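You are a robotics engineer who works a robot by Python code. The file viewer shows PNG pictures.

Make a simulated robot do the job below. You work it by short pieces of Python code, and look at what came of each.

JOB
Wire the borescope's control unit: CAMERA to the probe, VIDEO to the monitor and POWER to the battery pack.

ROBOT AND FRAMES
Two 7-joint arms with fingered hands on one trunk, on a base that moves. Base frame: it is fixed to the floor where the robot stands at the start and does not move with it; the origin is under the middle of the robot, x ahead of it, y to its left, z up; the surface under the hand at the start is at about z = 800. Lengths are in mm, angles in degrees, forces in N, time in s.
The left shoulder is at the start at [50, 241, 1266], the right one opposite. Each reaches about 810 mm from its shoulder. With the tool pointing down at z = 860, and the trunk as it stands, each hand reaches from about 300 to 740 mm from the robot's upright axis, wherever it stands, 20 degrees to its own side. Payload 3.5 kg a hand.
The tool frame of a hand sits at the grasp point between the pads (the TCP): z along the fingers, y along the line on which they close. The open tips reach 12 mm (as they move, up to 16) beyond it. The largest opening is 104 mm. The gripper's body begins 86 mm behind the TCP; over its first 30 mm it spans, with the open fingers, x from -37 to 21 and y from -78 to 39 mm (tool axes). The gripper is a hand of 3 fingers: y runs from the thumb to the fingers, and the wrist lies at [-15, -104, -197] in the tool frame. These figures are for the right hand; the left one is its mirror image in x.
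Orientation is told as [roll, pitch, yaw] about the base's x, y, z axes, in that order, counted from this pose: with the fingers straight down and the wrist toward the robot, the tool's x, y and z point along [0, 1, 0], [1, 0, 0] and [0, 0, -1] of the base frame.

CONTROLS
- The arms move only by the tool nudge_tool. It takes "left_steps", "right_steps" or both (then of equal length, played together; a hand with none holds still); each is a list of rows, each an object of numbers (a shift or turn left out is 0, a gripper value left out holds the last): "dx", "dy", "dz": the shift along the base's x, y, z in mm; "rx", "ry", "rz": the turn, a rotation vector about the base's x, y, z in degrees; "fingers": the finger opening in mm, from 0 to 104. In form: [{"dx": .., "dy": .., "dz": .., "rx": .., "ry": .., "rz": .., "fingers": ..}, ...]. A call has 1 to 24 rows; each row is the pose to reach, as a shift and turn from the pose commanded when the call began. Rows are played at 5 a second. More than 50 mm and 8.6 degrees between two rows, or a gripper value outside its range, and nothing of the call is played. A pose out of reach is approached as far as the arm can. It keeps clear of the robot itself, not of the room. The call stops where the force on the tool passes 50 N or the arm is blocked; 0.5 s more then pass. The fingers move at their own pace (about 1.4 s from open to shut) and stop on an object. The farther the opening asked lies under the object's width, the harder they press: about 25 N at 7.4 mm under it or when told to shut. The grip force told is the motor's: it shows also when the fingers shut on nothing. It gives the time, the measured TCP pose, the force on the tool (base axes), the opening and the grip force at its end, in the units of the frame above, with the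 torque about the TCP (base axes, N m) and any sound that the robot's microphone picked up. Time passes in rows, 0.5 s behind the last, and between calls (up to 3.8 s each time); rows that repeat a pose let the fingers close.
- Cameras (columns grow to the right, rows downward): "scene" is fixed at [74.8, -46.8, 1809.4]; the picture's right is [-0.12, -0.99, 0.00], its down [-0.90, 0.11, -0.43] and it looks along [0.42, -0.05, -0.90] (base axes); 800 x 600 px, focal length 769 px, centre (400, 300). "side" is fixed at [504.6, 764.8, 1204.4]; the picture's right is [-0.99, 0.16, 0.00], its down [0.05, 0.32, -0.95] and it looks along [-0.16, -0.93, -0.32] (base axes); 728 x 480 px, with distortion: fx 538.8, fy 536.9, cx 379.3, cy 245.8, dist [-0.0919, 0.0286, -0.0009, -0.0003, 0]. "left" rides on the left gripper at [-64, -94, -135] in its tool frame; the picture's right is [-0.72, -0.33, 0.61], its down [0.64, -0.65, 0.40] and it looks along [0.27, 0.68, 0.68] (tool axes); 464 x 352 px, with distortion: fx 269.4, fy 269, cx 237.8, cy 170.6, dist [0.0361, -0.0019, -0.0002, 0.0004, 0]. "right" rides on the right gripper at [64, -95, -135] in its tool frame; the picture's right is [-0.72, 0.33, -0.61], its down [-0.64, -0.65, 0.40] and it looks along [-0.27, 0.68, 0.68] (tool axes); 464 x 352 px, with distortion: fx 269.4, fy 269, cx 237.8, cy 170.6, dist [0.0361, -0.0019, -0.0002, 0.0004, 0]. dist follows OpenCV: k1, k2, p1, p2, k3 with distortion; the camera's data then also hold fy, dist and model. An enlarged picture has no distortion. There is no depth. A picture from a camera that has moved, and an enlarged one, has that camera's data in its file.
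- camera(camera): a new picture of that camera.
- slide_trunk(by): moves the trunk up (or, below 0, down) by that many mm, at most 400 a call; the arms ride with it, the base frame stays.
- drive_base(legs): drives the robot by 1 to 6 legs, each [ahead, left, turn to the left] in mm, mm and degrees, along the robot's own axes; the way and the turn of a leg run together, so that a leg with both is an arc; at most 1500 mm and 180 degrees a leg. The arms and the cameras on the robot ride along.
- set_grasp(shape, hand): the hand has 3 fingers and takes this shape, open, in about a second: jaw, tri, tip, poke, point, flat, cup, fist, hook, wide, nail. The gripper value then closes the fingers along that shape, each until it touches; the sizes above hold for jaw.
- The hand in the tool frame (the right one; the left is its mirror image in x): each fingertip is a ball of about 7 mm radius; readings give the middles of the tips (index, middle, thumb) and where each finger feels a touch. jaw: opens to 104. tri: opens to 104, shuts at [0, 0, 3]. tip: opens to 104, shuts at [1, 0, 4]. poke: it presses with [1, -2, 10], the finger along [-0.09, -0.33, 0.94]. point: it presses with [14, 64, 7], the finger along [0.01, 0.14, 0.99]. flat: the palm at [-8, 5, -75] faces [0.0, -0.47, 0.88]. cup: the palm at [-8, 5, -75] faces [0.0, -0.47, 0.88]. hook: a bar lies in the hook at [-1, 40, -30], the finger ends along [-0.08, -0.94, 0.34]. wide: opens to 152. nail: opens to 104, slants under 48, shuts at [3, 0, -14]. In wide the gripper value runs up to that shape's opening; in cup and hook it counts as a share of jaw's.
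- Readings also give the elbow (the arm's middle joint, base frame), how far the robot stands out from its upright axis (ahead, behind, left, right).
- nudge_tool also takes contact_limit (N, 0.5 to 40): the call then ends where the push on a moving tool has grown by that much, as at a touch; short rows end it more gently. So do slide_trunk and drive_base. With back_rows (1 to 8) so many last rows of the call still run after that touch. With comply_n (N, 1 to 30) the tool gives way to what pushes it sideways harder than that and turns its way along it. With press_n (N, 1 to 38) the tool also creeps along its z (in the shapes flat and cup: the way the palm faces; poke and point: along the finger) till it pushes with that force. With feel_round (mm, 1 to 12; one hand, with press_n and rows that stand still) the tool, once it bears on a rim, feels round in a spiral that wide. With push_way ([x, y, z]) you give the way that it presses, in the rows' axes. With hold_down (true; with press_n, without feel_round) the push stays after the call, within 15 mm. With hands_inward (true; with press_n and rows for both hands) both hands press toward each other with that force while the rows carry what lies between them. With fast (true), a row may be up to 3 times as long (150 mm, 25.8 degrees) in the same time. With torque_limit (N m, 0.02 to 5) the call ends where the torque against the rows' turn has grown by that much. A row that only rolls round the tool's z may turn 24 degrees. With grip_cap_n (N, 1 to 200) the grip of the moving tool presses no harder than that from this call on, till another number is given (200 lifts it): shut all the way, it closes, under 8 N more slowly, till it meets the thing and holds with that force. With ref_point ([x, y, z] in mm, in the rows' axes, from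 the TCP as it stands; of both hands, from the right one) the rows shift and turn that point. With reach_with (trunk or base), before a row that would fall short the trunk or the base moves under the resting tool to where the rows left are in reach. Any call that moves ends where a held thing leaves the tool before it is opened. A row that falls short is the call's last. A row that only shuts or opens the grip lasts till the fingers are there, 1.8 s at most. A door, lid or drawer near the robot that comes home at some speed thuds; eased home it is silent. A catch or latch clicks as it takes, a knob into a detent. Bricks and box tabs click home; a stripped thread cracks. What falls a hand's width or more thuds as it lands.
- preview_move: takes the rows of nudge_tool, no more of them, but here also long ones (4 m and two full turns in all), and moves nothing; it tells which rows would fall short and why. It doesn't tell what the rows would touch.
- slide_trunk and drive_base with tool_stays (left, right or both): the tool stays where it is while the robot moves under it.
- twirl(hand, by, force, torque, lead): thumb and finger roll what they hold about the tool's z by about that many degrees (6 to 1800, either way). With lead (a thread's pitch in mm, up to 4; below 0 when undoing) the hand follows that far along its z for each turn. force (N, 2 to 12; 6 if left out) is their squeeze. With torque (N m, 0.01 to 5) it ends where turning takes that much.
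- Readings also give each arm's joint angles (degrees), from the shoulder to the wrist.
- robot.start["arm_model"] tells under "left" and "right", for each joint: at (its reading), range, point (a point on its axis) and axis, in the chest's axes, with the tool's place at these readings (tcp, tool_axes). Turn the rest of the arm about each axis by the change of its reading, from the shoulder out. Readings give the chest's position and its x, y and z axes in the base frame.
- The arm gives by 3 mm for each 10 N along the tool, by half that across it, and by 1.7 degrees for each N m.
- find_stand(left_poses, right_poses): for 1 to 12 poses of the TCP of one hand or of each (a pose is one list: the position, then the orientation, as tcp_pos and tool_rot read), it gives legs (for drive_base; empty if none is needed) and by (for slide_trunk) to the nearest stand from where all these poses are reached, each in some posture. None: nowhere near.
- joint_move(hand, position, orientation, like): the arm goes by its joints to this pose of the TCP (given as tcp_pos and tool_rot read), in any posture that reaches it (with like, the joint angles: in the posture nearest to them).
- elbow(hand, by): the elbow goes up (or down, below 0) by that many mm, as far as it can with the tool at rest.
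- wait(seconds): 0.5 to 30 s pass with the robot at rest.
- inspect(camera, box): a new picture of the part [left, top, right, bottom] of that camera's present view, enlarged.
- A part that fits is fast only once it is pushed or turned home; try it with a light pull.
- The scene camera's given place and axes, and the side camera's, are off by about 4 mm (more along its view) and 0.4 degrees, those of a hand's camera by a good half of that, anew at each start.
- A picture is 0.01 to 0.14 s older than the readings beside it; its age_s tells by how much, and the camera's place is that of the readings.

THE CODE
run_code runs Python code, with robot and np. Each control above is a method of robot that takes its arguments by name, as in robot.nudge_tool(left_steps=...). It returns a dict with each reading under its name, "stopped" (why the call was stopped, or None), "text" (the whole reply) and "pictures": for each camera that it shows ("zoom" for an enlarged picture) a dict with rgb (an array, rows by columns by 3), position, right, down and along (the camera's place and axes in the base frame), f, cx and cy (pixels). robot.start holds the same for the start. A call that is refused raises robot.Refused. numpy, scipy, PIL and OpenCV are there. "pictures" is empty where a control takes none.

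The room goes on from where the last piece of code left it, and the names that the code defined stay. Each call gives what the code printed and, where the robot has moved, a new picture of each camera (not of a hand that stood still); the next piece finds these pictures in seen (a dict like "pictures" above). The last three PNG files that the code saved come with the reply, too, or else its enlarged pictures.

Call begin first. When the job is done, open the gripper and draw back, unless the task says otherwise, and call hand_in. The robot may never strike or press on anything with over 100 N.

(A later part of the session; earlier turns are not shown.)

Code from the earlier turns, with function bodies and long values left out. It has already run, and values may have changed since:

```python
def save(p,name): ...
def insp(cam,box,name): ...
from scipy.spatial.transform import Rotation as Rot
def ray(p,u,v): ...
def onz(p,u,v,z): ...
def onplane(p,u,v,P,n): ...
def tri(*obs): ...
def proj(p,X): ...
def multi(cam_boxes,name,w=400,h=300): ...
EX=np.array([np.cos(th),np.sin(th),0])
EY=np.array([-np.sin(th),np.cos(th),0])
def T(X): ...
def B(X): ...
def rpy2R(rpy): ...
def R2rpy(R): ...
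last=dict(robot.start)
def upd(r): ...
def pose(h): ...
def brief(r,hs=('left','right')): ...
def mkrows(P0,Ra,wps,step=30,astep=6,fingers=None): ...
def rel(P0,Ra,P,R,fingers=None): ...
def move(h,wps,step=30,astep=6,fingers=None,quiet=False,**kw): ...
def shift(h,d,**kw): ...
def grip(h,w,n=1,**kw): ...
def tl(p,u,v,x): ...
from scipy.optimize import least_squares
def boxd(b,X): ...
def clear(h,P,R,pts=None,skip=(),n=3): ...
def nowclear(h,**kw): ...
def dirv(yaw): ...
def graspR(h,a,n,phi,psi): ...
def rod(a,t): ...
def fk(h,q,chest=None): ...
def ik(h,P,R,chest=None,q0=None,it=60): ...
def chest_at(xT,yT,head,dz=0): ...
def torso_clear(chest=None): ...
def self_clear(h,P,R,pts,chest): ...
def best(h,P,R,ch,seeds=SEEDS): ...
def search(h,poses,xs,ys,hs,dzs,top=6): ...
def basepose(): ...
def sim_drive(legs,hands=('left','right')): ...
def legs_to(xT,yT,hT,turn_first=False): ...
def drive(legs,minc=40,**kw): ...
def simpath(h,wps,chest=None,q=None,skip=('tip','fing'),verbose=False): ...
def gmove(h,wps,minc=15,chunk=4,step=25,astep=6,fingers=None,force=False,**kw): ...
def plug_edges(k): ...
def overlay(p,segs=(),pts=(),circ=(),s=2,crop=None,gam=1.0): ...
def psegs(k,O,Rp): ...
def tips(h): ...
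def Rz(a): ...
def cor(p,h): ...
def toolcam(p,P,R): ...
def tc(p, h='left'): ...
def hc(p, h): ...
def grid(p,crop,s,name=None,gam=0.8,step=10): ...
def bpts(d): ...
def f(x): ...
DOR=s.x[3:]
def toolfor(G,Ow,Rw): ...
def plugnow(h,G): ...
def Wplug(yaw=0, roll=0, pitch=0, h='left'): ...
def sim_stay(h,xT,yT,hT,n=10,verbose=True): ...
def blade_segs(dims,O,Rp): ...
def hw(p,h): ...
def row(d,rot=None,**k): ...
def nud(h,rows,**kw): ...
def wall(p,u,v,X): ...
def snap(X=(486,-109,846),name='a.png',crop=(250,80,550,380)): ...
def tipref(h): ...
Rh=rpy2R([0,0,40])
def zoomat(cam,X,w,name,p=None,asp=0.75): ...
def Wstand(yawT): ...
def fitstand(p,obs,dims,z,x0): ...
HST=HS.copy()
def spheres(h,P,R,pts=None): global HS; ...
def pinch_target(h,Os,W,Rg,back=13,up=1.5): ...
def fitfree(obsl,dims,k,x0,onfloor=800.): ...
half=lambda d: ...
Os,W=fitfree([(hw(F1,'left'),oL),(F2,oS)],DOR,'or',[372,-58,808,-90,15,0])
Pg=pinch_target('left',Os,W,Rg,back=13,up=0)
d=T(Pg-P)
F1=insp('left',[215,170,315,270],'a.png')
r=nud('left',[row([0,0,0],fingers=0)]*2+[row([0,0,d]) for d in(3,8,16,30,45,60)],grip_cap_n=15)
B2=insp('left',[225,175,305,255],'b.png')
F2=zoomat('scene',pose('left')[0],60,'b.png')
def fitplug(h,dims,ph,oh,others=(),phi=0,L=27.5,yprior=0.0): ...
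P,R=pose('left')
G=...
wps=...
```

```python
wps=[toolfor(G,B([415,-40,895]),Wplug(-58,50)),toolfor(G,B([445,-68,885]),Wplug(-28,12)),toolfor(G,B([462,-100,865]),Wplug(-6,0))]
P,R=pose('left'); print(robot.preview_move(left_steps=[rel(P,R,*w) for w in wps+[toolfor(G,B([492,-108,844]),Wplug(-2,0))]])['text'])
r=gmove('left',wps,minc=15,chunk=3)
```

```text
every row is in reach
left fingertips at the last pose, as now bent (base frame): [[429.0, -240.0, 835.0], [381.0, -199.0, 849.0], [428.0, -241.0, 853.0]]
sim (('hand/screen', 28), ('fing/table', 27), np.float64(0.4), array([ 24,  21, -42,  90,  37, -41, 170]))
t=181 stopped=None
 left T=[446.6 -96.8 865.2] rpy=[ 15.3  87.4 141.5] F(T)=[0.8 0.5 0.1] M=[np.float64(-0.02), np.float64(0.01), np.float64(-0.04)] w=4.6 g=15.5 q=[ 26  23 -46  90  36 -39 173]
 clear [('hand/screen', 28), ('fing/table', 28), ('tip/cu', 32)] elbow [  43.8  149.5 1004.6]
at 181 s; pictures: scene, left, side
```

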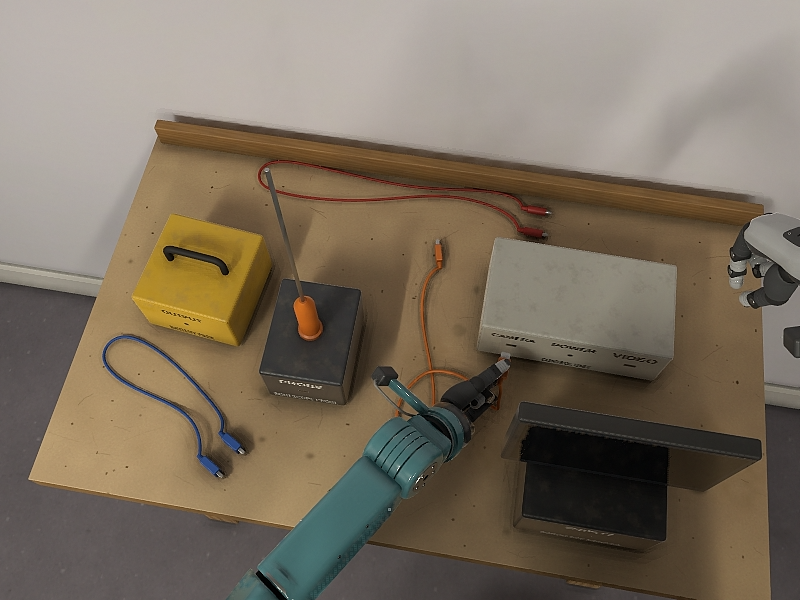

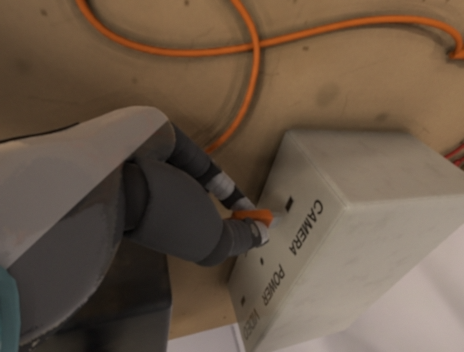

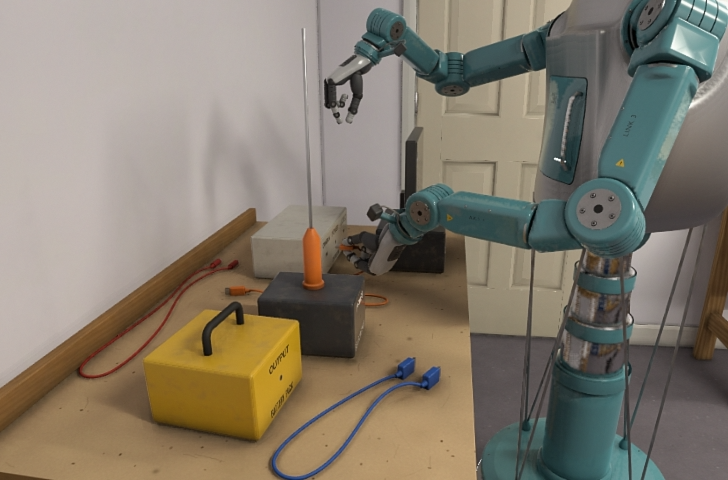

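```python
tg=toolfor(G,B([492,-108,844]),Wplug(-2,0))
for st in [(-60,-280,10),(-40,-300,10),(-60,-330,12),(-40,-260,14),(-60,-290,18)]:
    ch,q=sim_stay('left',*st,verbose=False); q2,e=ik('left',*tg,ch,q); p,r_,pts,_=fk('left',q2,ch)
    print(st,np.round(q2).astype(int),round(self_clear('left',p,r_,pts,ch)),T(pts[3]),torso_clear(ch)[0].__round__(),best('right',B([535,-140,902]),Rh,ch))
```

```text
(-60, -280, 10) [ 27  24 -43  82  45 -34 165] 106 [  52.    89.7 1010.3] 154 (31, array([ 76,   1, -89,  44,  79, -40,  -4]), ('fore/screen', 31), 96)
(-40, -300, 10) [ 24  28 -43  87  47 -34 164] 124 [  52.2   88.9 1012.9] 138 (39, array([ 76,   0, -91,  47,  75, -40,   4]), ('fore/screen', 39), 94)
(-60, -330, 12) [ 31  28 -46  78  59 -32 155] 127 [  47.3   65.2 1026.1] 161 (np.float64(27.561334318657018), array([ 76, -10, -86,  26,  82, -40, -12]), ('fore/screen', 28), 65)
(-40, -260, 14) [ 26  19 -46  83  40 -36 166] 84 [  51.9   93.4 1001.9] 133 (53, array([ 77,  16, -93,  66,  69, -40,  14]), ('fore/screen', 53), 140)
(-60, -290, 18) [ 34  17 -50  72  53 -34 156] 83 [  45.9   67.1 1018.5] 149 (49, array([ 77,  15, -91,  59,  71, -40,  11]), ('fore/screen', 49), 137)
at 181 s; pictures: none, as the robot has not moved
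```

```python
L=legs_to(-50,-300,17,turn_first=False); print(L,sim_drive(L,hands=('right',)))
r=upd(robot.drive_base(legs=L,tool_stays='left')); brief(r); p,hd=basepose(); print(T(p),hd+16.6,nowclear('left'))
r=upd(robot.set_grasp(shape='jaw',hand='right')); r=grip('right',0)
r=gmove('right',[(B([560,-280,1040]),rpy2R([0,0,30])),(B([550,-145,960]),Rh),(B([548,-140,912]),Rh)],minc=20,chunk=3)
```

```text
[[15.298883680965883, -86.59830852680189, 0.0], [0.0, 0.0, 8.999999999999998]] {'right': ('fing/screen', 132), 'torso': ('mon', 142)}
t=186 stopped=None
 left T=[446.7 -97.1 866.1] rpy=[ 17.2  87.6 143.4] F(T)=[ 0.2 -0.1  0.4] M=[np.float64(-0.01), np.float64(0.02), np.float64(-0.01)] w=4.9 g=15.2 q=[ 31  27 -50  86  56 -37 157]
 right T=[ 529.4 -314.6 1090.2] rpy=[-0.3  0.1 18.4] F(T)=[-0.4  0.4  0.3] M=[np.float64(0.02), np.float64(-0.03), np.float64(0.0)] w=6.7 g=0.1 q=[ 70  41 -52 103  55 -83  31]
[ -51.3 -295.4    0. ] 17.0 [('hand/screen', 27), ('fing/table', 28), ('tip/cu', 32)]
sim (('fore/screen', 27), ('tip/cu', 13), np.float64(0.0), array([ 65,   9, -63,  56,  54, -53,   0]))
t=195 stopped=None
 right T=[ 548.8 -138.7  909.7] rpy=[-0.1  0.  40.2] F(T)=[-0.4 -0.1  0.1] M=[np.float64(-0.01), np.float64(0.01), np.float64(-0.02)] w=0.0 g=24.9 q=[ 64   8 -61  55  53 -53  -1]
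 clear [('tip/cu', 11), ('fing/cu', 20), ('fore/screen', 24)] elbow [ 327.2 -451.8 1126.2]
at 195 s; pictures: scene, right, left, side
```

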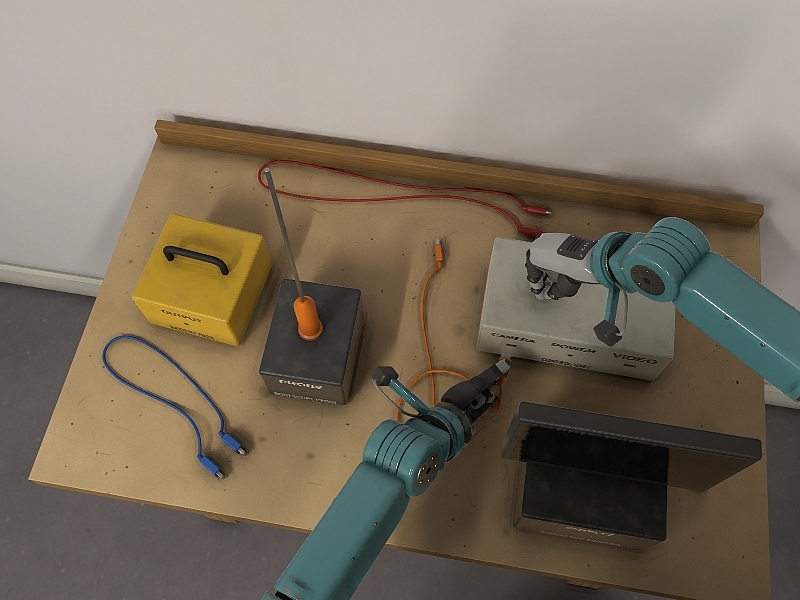

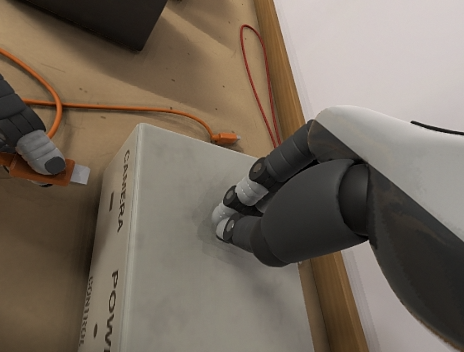

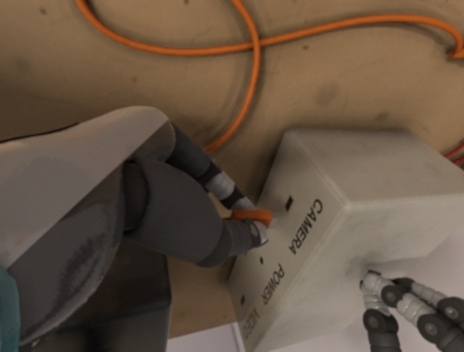

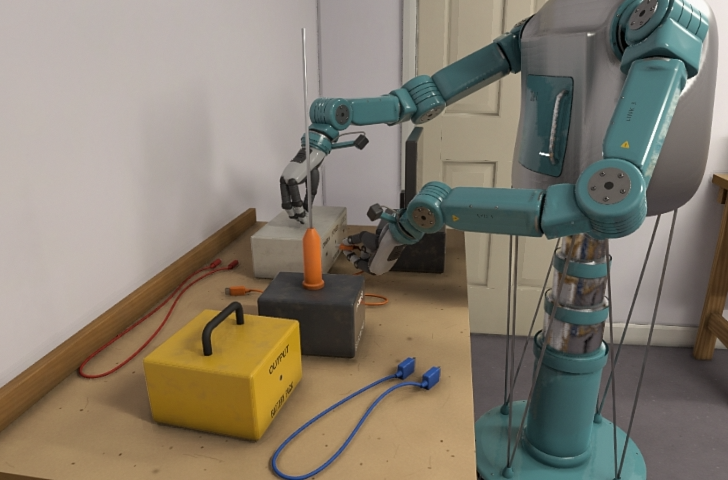

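```python
r=nud('right',[row([0,0,-1.0*i]) for i in range(1,16)],contact_limit=3)
r=nud('right',[row([-0.5,-0.5,0])]*14,press_n=24,hold_down=True)
r=gmove('left',[toolfor(G,B([477,-108.2,844]),Wplug(-2,0))],minc=5,step=6,astep=2,chunk=12,contact_limit=4)
def look3(h,S,side=True):
    O,Rp=plugnow(h,G); print('O',T(O),'a',T(Rp[:,0])*100,'n',T(Rp[:,1])*100)
    p1=zoomat('scene',B(S)-6*EX,40,'a.png'); overlay(p1,blade_segs(DIM,O,Rp),s=1,gam=0.7).save('a.png')
    p2=insp(h,[235,180,315,250] if h=='left' else [150,180,230,250],'b.png'); overlay(hc(p2,h),blade_segs(DIM,*G),gam=0.7).save('b.png')
    p3=None
    if side: p3=zoomat('side',B(S)-6*EX,40,'c.png'); overlay(p3,blade_segs(DIM,O,Rp),s=1,gam=0.6).save('c.png')
    return p1,p2,p3
DIM=DOR; SC=[492,-108.2,843.5]
p1,p2,p3=look3('left',SC)
```

```text
t=199 stopped=stopped in row 13 (right hand): the force on the tool changed by as much as was asked; the commanded pose now lies on the row's line, as far along as the tool got
 right T=[ 549.  -139.8  901.3] rpy=[-0.1  0.  40.2] F(T)=[-0.3 -0.2  0.2] M=[np.float64(0.0), np.float64(0.0), np.float64(-0.01)] w=0.0 g=24.9 q=[ 64   8 -61  54  53 -52  -2]
t=202 stopped=None
 right T=[ 549.8 -138.9  901.4] rpy=[-0.1 -0.9 40.1] F(T)=[ 0.1 -3.3 24.3] M=[np.float64(0.02), np.float64(0.09), np.float64(-0.01)] w=0.0 g=25.0 q=[ 63   8 -60  53  53 -51  -3]
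   right_mean force [-1.4 -3.1 22.2]
sim (('hand/screen', 11), ('fing/table', 6), np.float64(0.0), array([ 30,  22, -49,  80,  50, -34, 160]))
t=204 stopped=None
 left T=[ 460.5 -105.7  844.5] rpy=[ 25.6  87.3 155.6] F(T)=[ 0.1 -0.9 -0.3] M=[np.float64(0.01), np.float64(-0.01), np.float64(0.03)] w=4.9 g=14.8 q=[ 27  19 -43  80  49 -38 155]
 clear [('fing/table', 7), ('hand/screen', 10), ('tip/cu', 18)] elbow [  28.6   61.2 1003.5]
O [ 476.7 -107.2  844.1] a [99.9 -3.6 -0.2] n [  -0.2    0.  -100. ]
at 204 s; pictures: scene, right, left, side, a.png, b.png, c.png
```

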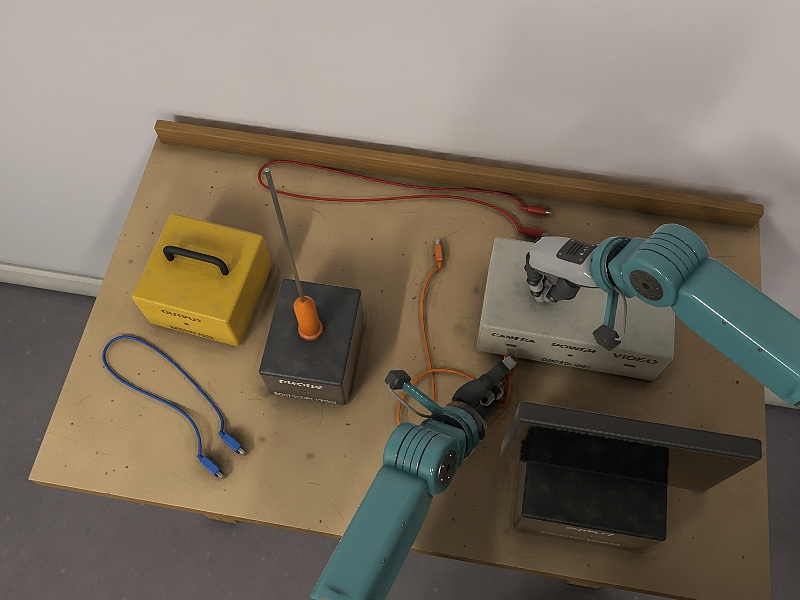

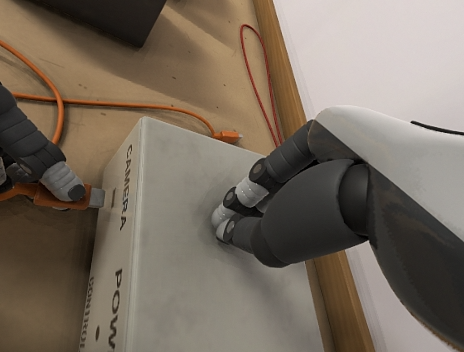

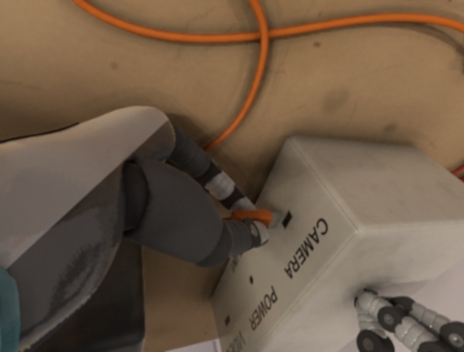

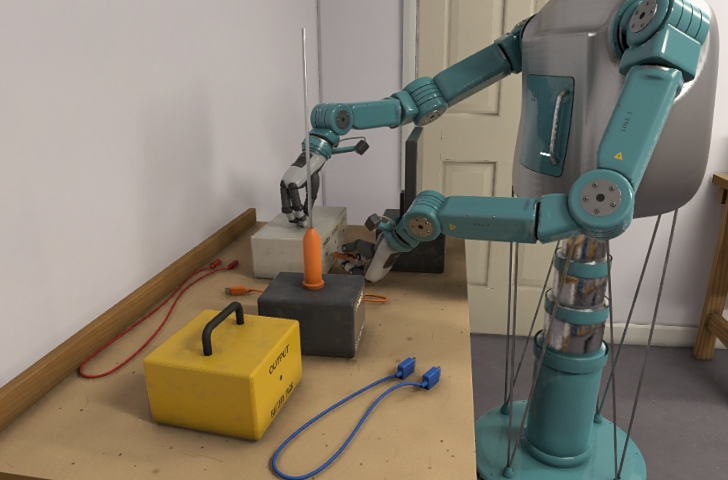

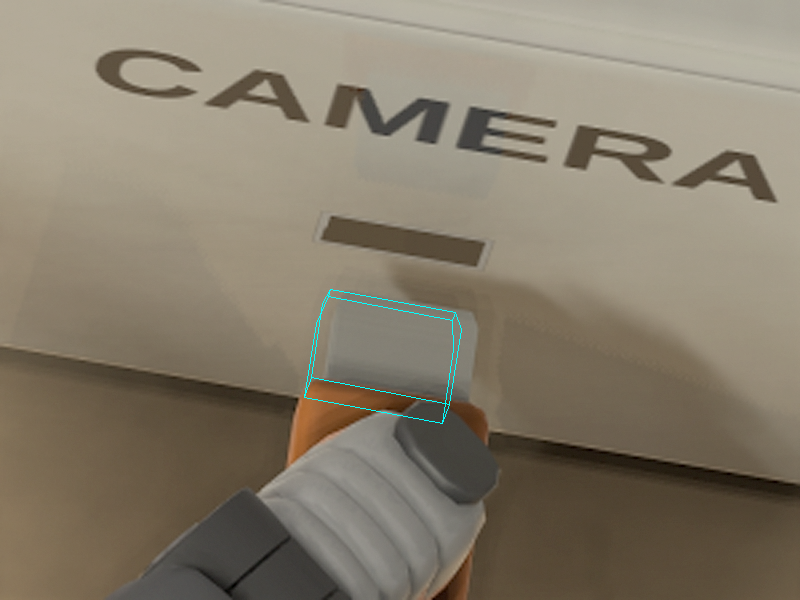

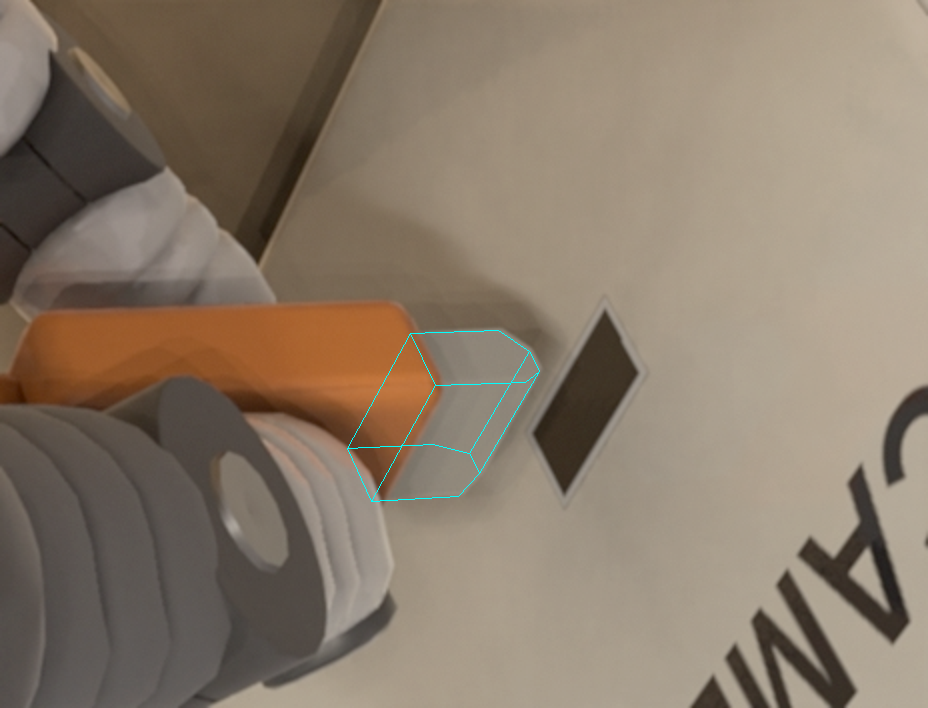

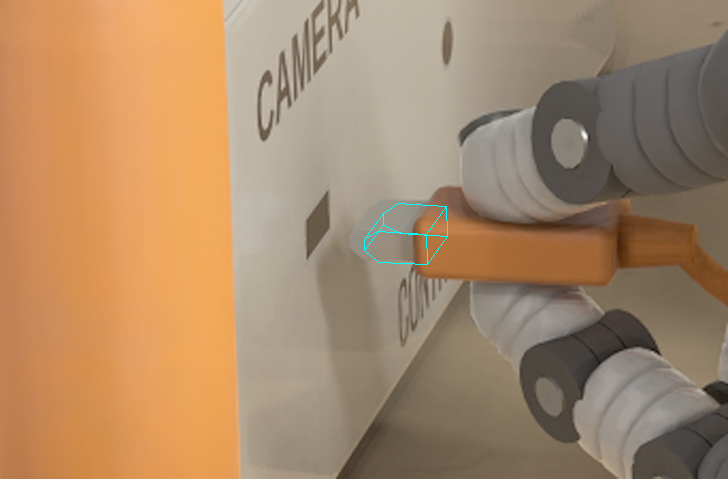

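```python
def offset(X0,obs):
    # obs: (picture in base axes, tip px, slot px) -> shift in table axes
    def f(d):
        e=[]
        for p,t,s in obs:
            sc=p['f']/np.linalg.norm(p['position']-X0); e.append((proj(p,X0+B(d))-proj(p,X0)-(np.array(s)-np.array(t)))/sc)
        return np.concatenate(e)
    s=least_squares(f,[5,0,0]); print('offset',s.x,'res',np.abs(s.fun).max().round(2)); return s.x
def tipw(h):
    O,Rp=plugnow(h,G); return O+Rp[:,0]*8.8
def tippx(p,h): return proj(hc(p,h),G[0]+G[1][:,0]*8.8)
d=offset(tipw('left'),[(p1,(408,306),(403,241)),(hw(p2,'left'),tippx(p2,'left'),(292.5,200)),(p3,(362,227),(318,224))])
r=nud('left',[row([1,d[1],d[2]]),row([d[0]-2,d[1],d[2]])]+[row([d[0]-2+0.6*i,d[1],d[2]]) for i in range(1,16)],contact_limit=4)
r=upd(robot.wait(seconds=0.6)); print(T(r['left_mean force']))
p1,p2,p3=look3('left',SC)
```

```text
offset [5.8 1.1 0.4] res 0.18
t=207 stopped=stopped in row 13 (left hand): the force on the tool changed by as much as was asked; the commanded pose now lies on the row's line, as far along as the tool got
 left T=[ 469.7 -105.   844. ] rpy=[ 25.6  87.3 155.6] F(T)=[-0.5 -0.6  0.8] M=[np.float64(0.01), np.float64(-0.02), np.float64(-0.04)] w=4.9 g=15.4 q=[ 28  18 -43  78  50 -38 154]
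   left_touch [[-0.5, 5.0, 2.9], None, [-0.2, -3.8, 2.7]]
[-1.5  0.   0.4]
O [ 485.9 -106.5  843.6] a [99.9 -3.4 -0.4] n [  -0.4    0.  -100. ]
at 208 s; pictures: scene, left, side, a.png, b.png, c.png
```

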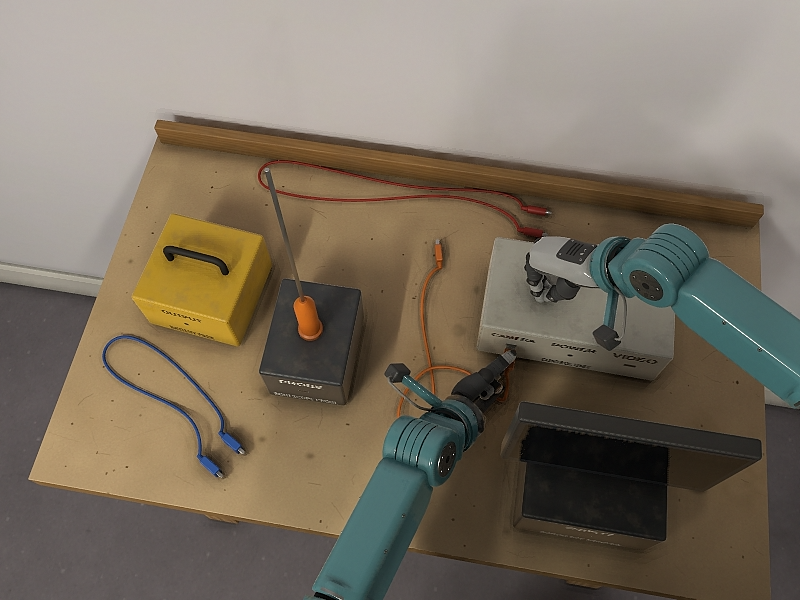

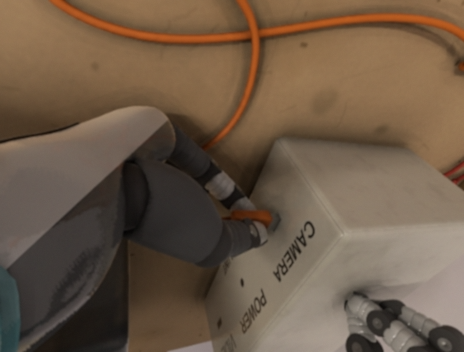

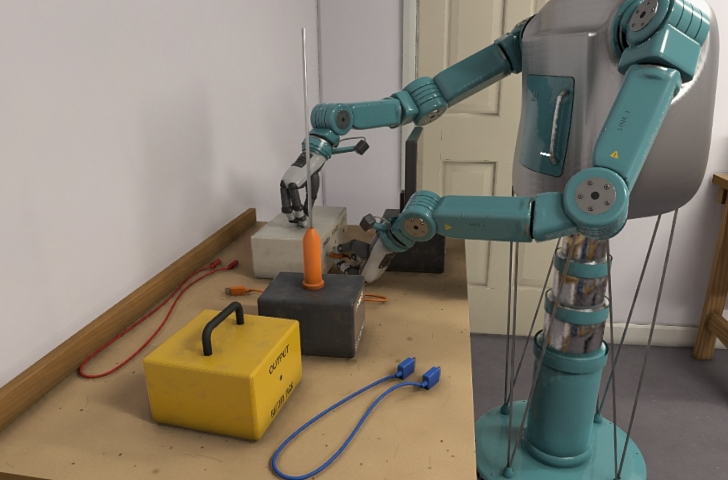

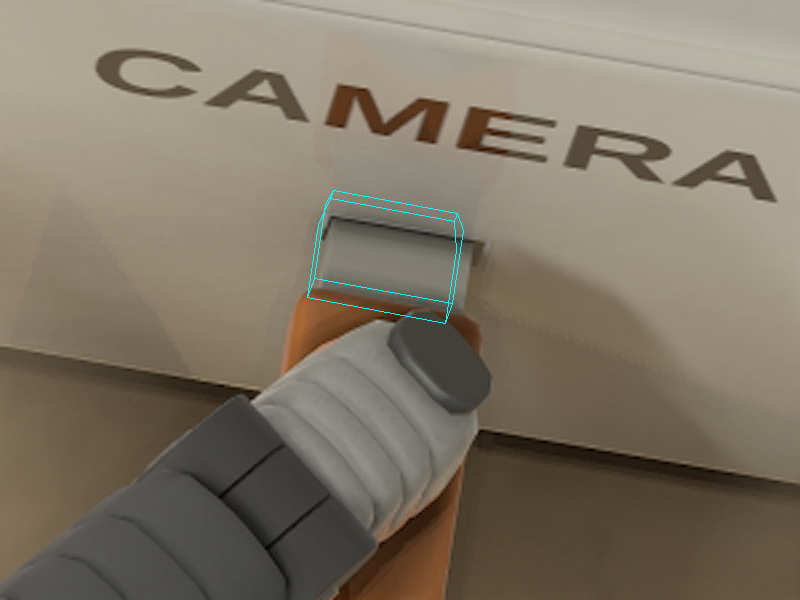

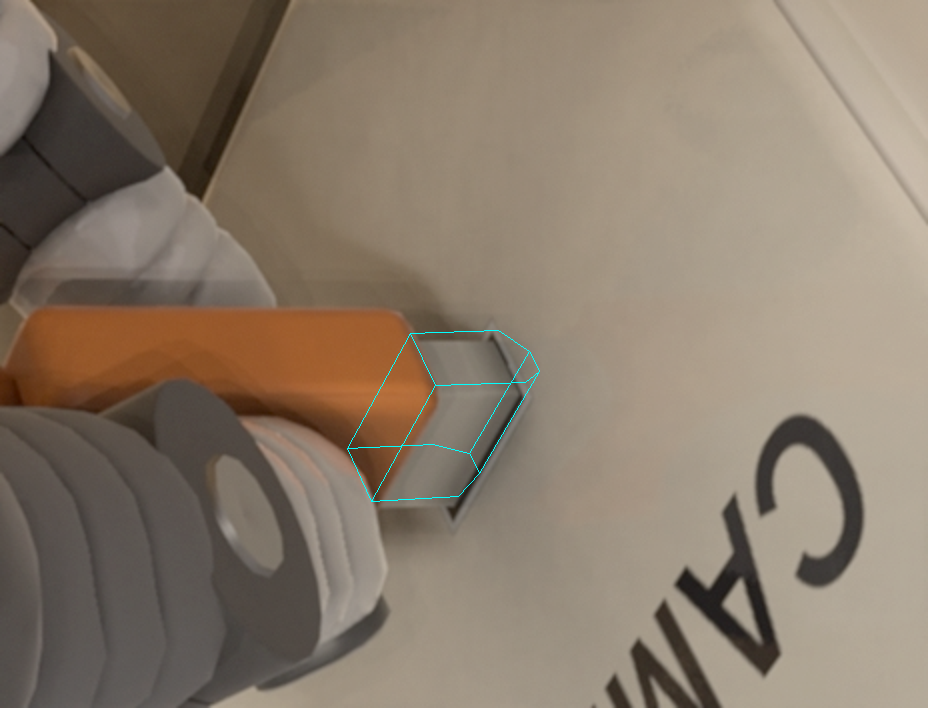

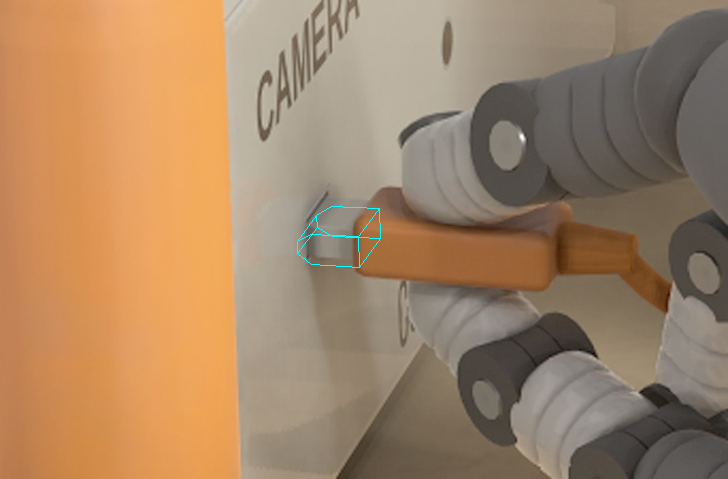

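```python
def creep(h,n,step=1.0,fmax=20,grip=None,dyz=(0,0)):
    for i in range(n):
        kw={'grip_cap_n':grip} if grip else {}
        r=upd(robot.nudge_tool(**{h+'_steps':[row([step,dyz[0],dyz[1]],fingers=0)]*3},**kw)); F=T(r[h+'_mean force'])
        ex=[l for l in r['text'].split('\n') if not l.startswith(('left','right','t:','trunk','robot','stands','chest'))]
        print(i,T(r[h+'_tcp_pos']),'F',F,'w',r[h+'_width'],r.get(h+'_touch'),ex)
        if -F[0]>fmax or np.abs(F[1:]).max()>7 or r['stopped']: break
    return r
r=creep('left',8,fmax=13,grip=19)
p1,p2,p3=look3('left',SC)
```

```text
0 [ 469.9 -105.4  843.6] F [-4.1 -0.7  0.2] w 5.4 [[-2.5, 5.5, 3.4], None, [-1.1, -4.2, 3.2]] []
1 [ 469.9 -105.4  843.6] F [-3.7 -0.3 -0.1] w 5.3 [[-2.1, 5.1, 2.5], None, [-0.4, -4.4, 3.2]] []
2 [ 470.2 -105.3  843.7] F [-5.3 -0.4 -0.6] w 5.3 [[-2.3, 4.8, 3.2], None, [-1.2, -4.0, 3.2]] []
3 [ 470.8 -105.1  844.8] F [-7.8  0.1 -0.6] w 5.3 [[-1.4, 5.6, 3.1], None, [-1.3, -4.2, 3.5]] []
4 [ 471.1 -104.9  844.9] F [-8.5  0.  -0.3] w 5.3 [[-1.9, 4.0, 3.1], None, [-1.3, -4.1, 2.3]] []
5 [ 471.5 -105.2  844.4] F [-9.4  0.4 -0.1] w 5.4 [[-1.8, 4.4, 2.8], None, [0.0, -4.3, 2.7]] []
6 [ 473. -104.  844.] F [-11.6   0.    1.3] w 5.4 [[-2.7, 4.3, 2.4], None, [-0.8, -3.7, 2.6]] []
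7 [ 473.4 -104.   844. ] F [-12.9   0.4   0.5] w 5.9 [[-1.8, 5.3, 3.2], None, [-1.1, -4.2, 2.7]] []
O [ 489.6 -105.4  843.6] a [99.9 -3.4 -0.6] n [  -0.6    0.1 -100. ]
at 214 s; pictures: scene, left, side, a.png, b.png, c.png
```

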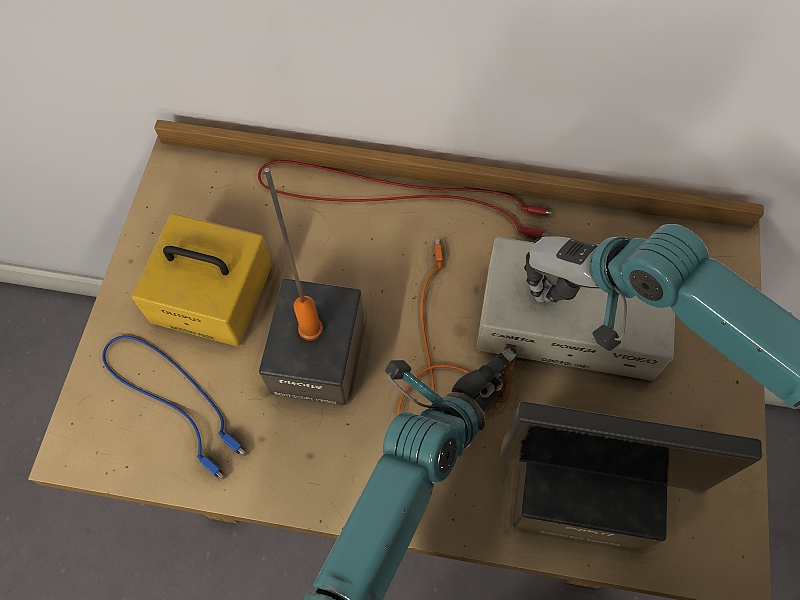

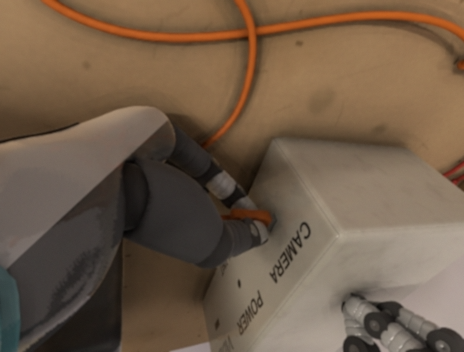

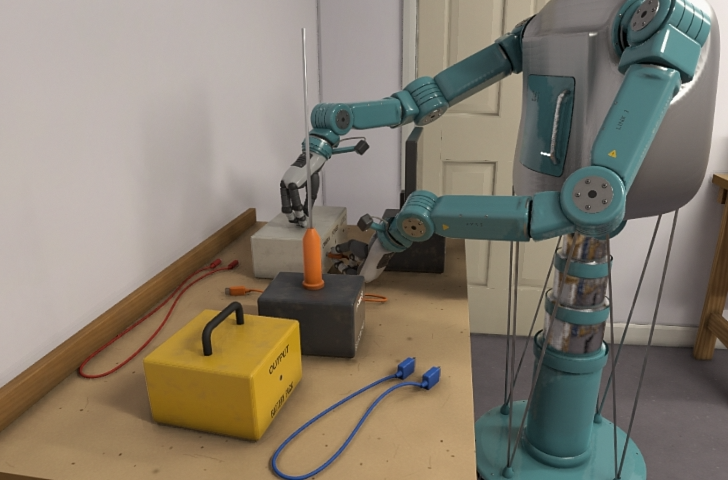

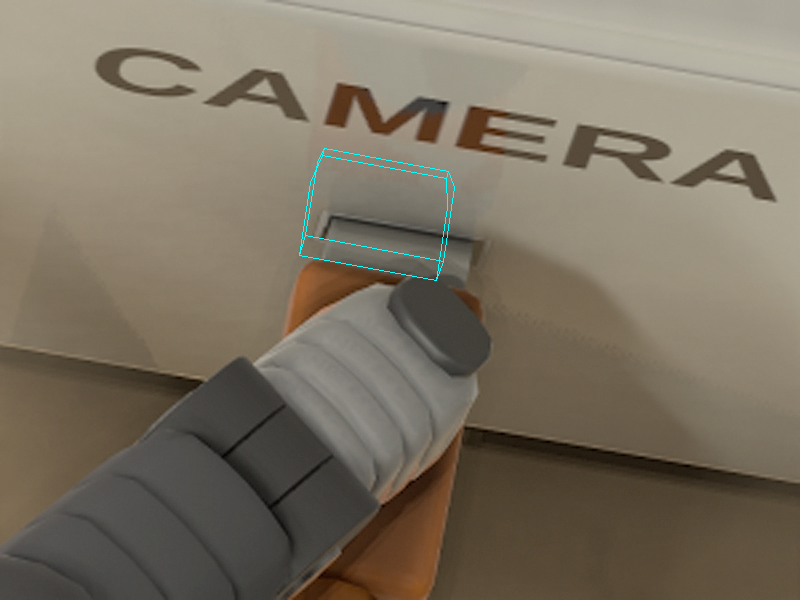

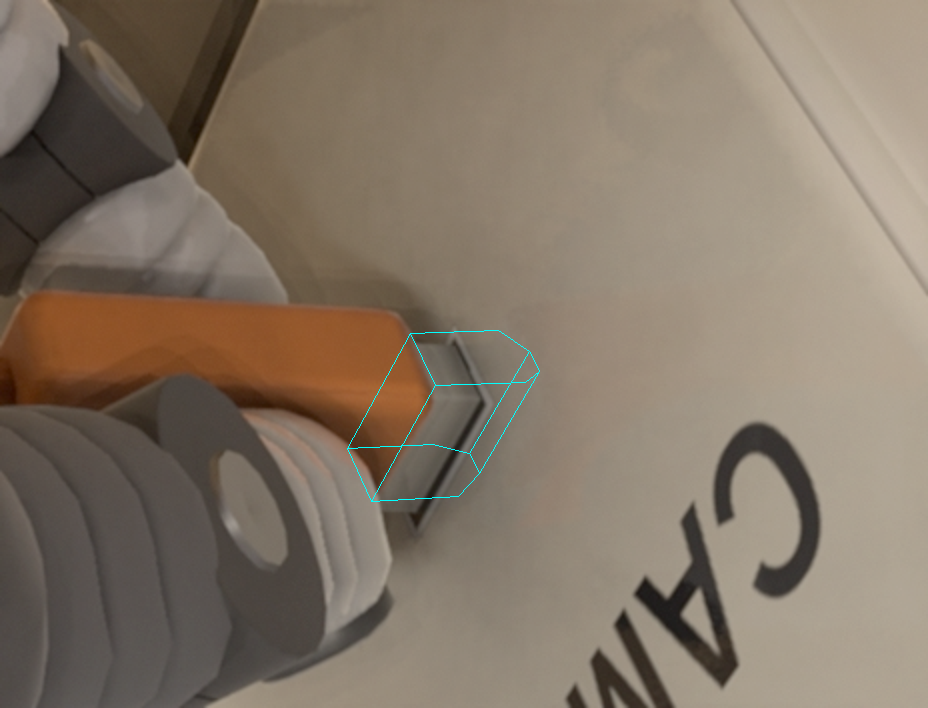

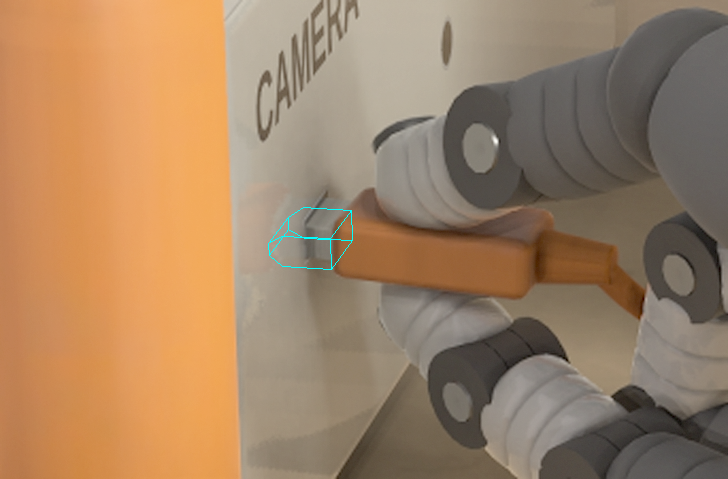

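```python
r=creep('left',8,fmax=20,dyz=(-0.15,0))
p1,p2,p3=look3('left',SC)
```

```text
0 [ 474.  -104.3  843.5] F [-14.6   0.5   1.6] w 6.8 [[-1.5, 5.1, 2.6], None, [-0.6, -4.1, 2.6]] []
1 [ 476.6 -104.9  844.4] F [-9.3  0.   1. ] w 6.8 [[-2.8, 5.1, 3.5], None, [-3.0, -4.3, 3.5]] ['heard: snap']
2 [ 477.1 -105.1  844.5] F [-11.4  -0.6   1.2] w 6.8 [[-1.8, 5.4, 3.4], None, [-1.0, -3.9, 3.0]] []
3 [ 477.1 -106.   843.8] F [-13.   -0.3   1.6] w 6.8 [[-2.0, 4.9, 2.7], None, [-1.9, -4.7, 3.8]] []
4 [ 477.4 -105.9  843.4] F [-15.4  -1.1   2.7] w 6.3 [[-1.4, 3.8, 2.5], None, [-1.1, -5.6, 3.5]] []
5 [ 479.2 -105.2  845.3] F [-16.4   1.    3.5] w 6.4 [[-0.7, 4.7, 2.8], None, [1.6, -4.0, 1.8]] []
6 [ 479.3 -105.7  845.2] F [-15.7   2.3   4.9] w 6.3 [[-0.5, 5.2, 2.5], None, [0.6, -4.5, 1.8]] []
7 [ 479.2 -105.7  845.1] F [-16.2   1.8   4.1] w 5.8 [[-1.5, 5.2, 2.9], None, [1.9, -4.5, 2.3]] []
O [ 495.4 -107.2  844.7] a [99.9 -3.8 -0.6] n [  -0.6   -0.1 -100. ]
at 220 s; pictures: scene, left, side, a.png, b.png, c.png
```

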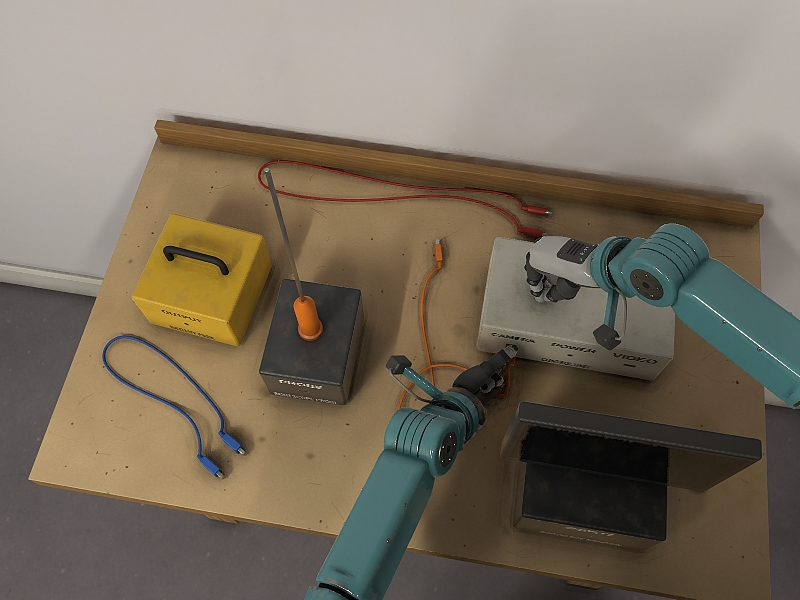

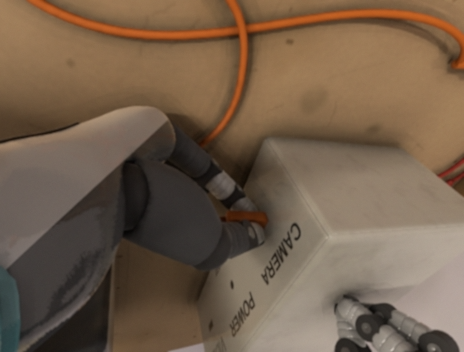

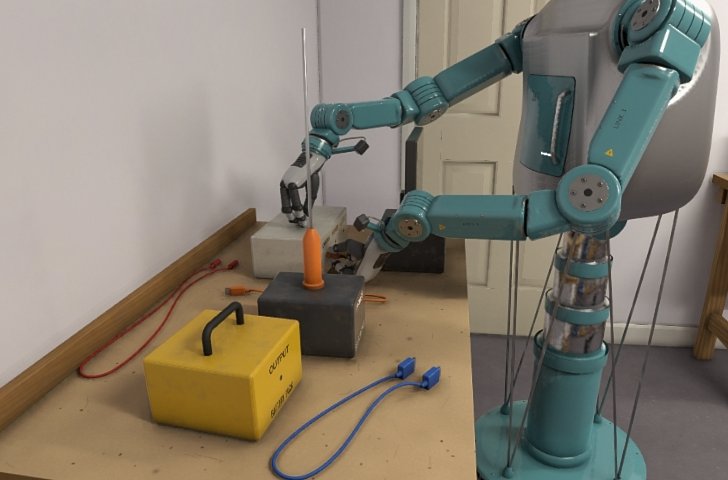

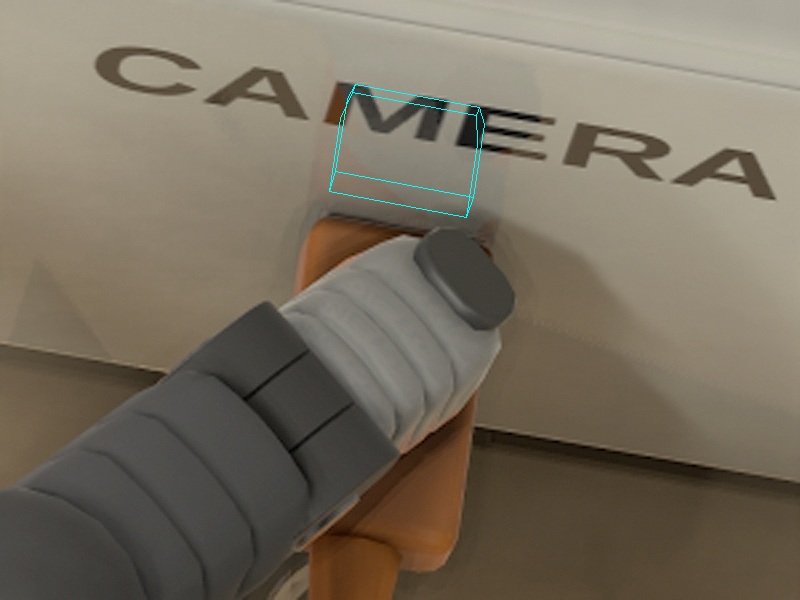

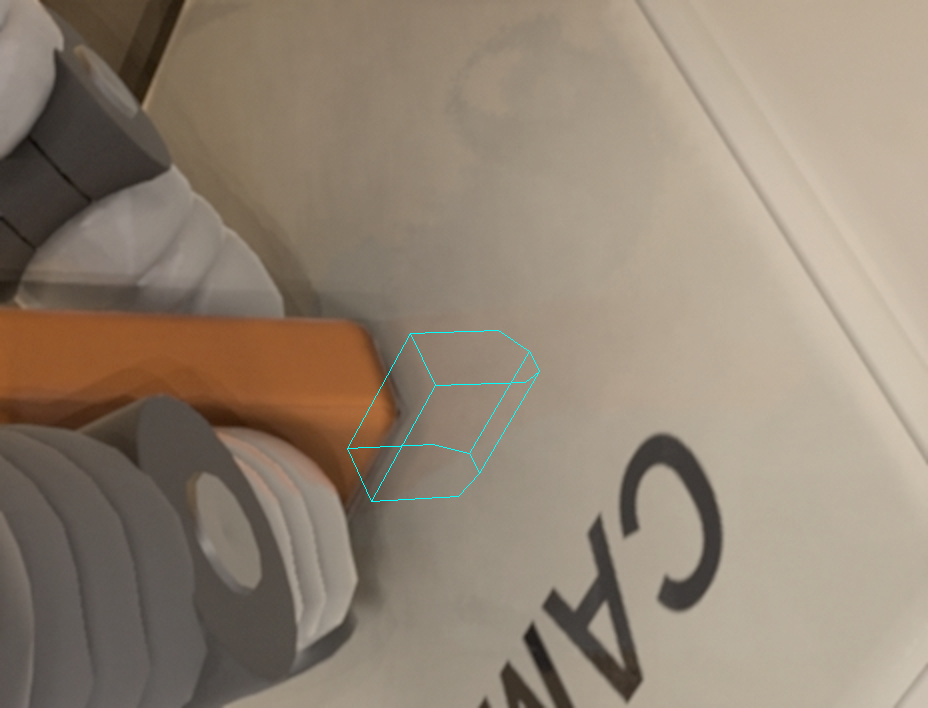

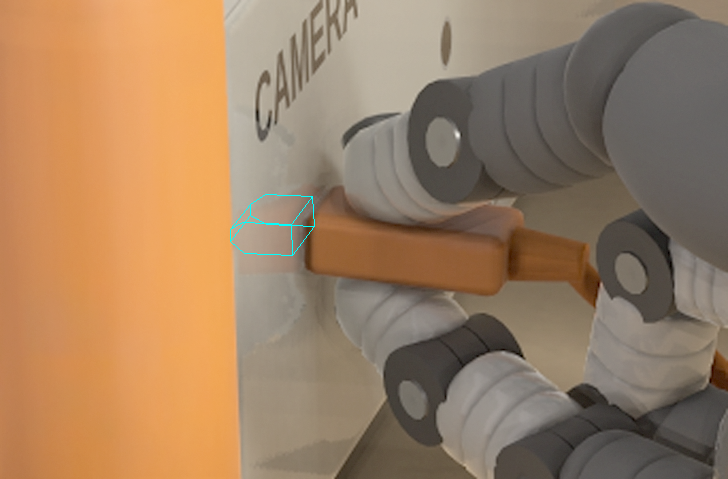

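```python
def unload(h,target=2.5,n=14):
    for i in range(n):
        F=T(last[h+'_wrist_force'] if i==0 else last[h+'_mean force'])
        if F[0]>target: break
        st=-2.0 if F[0]<-4 else -0.8
        r=upd(robot.nudge_tool(**{h+'_steps':[row([st,np.clip(F[1]*0.15,-.5,.5),np.clip(F[2]*0.15,-.5,.5)])]*3})); print(T(r[h+'_tcp_pos']),T(r[h+'_mean force']))
unload('left')
p3=zoomat('side',B(SC)-6*EX,40,'c.png'); overlay(p3,s=1,gam=0.6).save('c.png')
r=nud('left',[row([0.8,0,0],fingers=f) for f in (7,9,12,15,15)])
r=nud('left',[row([-1,3,0]),row([-2,8,0.5]),row([-4,15,1]),row([-6,22,2]),row([-9,32,6]),row([-12,45,15]),row([-15,55,30]),row([-20,65,55])],contact_limit=4)
p1=zoomat('scene',B(SC)-16*EX,60,'a.png'); p3=zoomat('side',B(SC)-16*EX,40,'b.png')
```

```text
[ 479.5 -105.3  844.9] [-13.5   0.6   1.8]
[ 479.1 -105.4  845.3] [-9.8  1.4  0.8]
[ 478.2 -105.8  844.3] [-6.6  0.5  0.5]
[ 477.4 -104.8  845.4] [-2.9  0.1 -1.1]
[ 477.  -105.   845.6] [-0.5  0.2 -0.9]
[ 476.9 -104.8  845.7] [ 0.9 -0.8 -1.3]
[ 477.1 -105.4  846.5] [ 3.8 -0.8 -1.5]
t=226 stopped=None
 left T=[ 475.2 -104.8  846.7] rpy=[ 25.8  87.3 155.9] F(T)=[ 0.2 -0.6  0.6] M=[np.float64(0.0), np.float64(0.03), np.float64(-0.02)] w=16.0 g=0.1 q=[ 29  17 -42  76  51 -38 153]
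   left_mean force [ 0.3 -0.2 -0. ]
t=230 stopped=None
 left T=[457.1 -40.  900.2] rpy=[ 24.9  87.2 155. ] F(T)=[0.1 0.9 0.1] M=[np.float64(-0.01), np.float64(0.04), np.float64(-0.03)] w=17.3 g=0.0 q=[ 29  29 -38  89  58 -45 154]
at 230 s; pictures: scene, left, side, c.png, a.png, b.png
```

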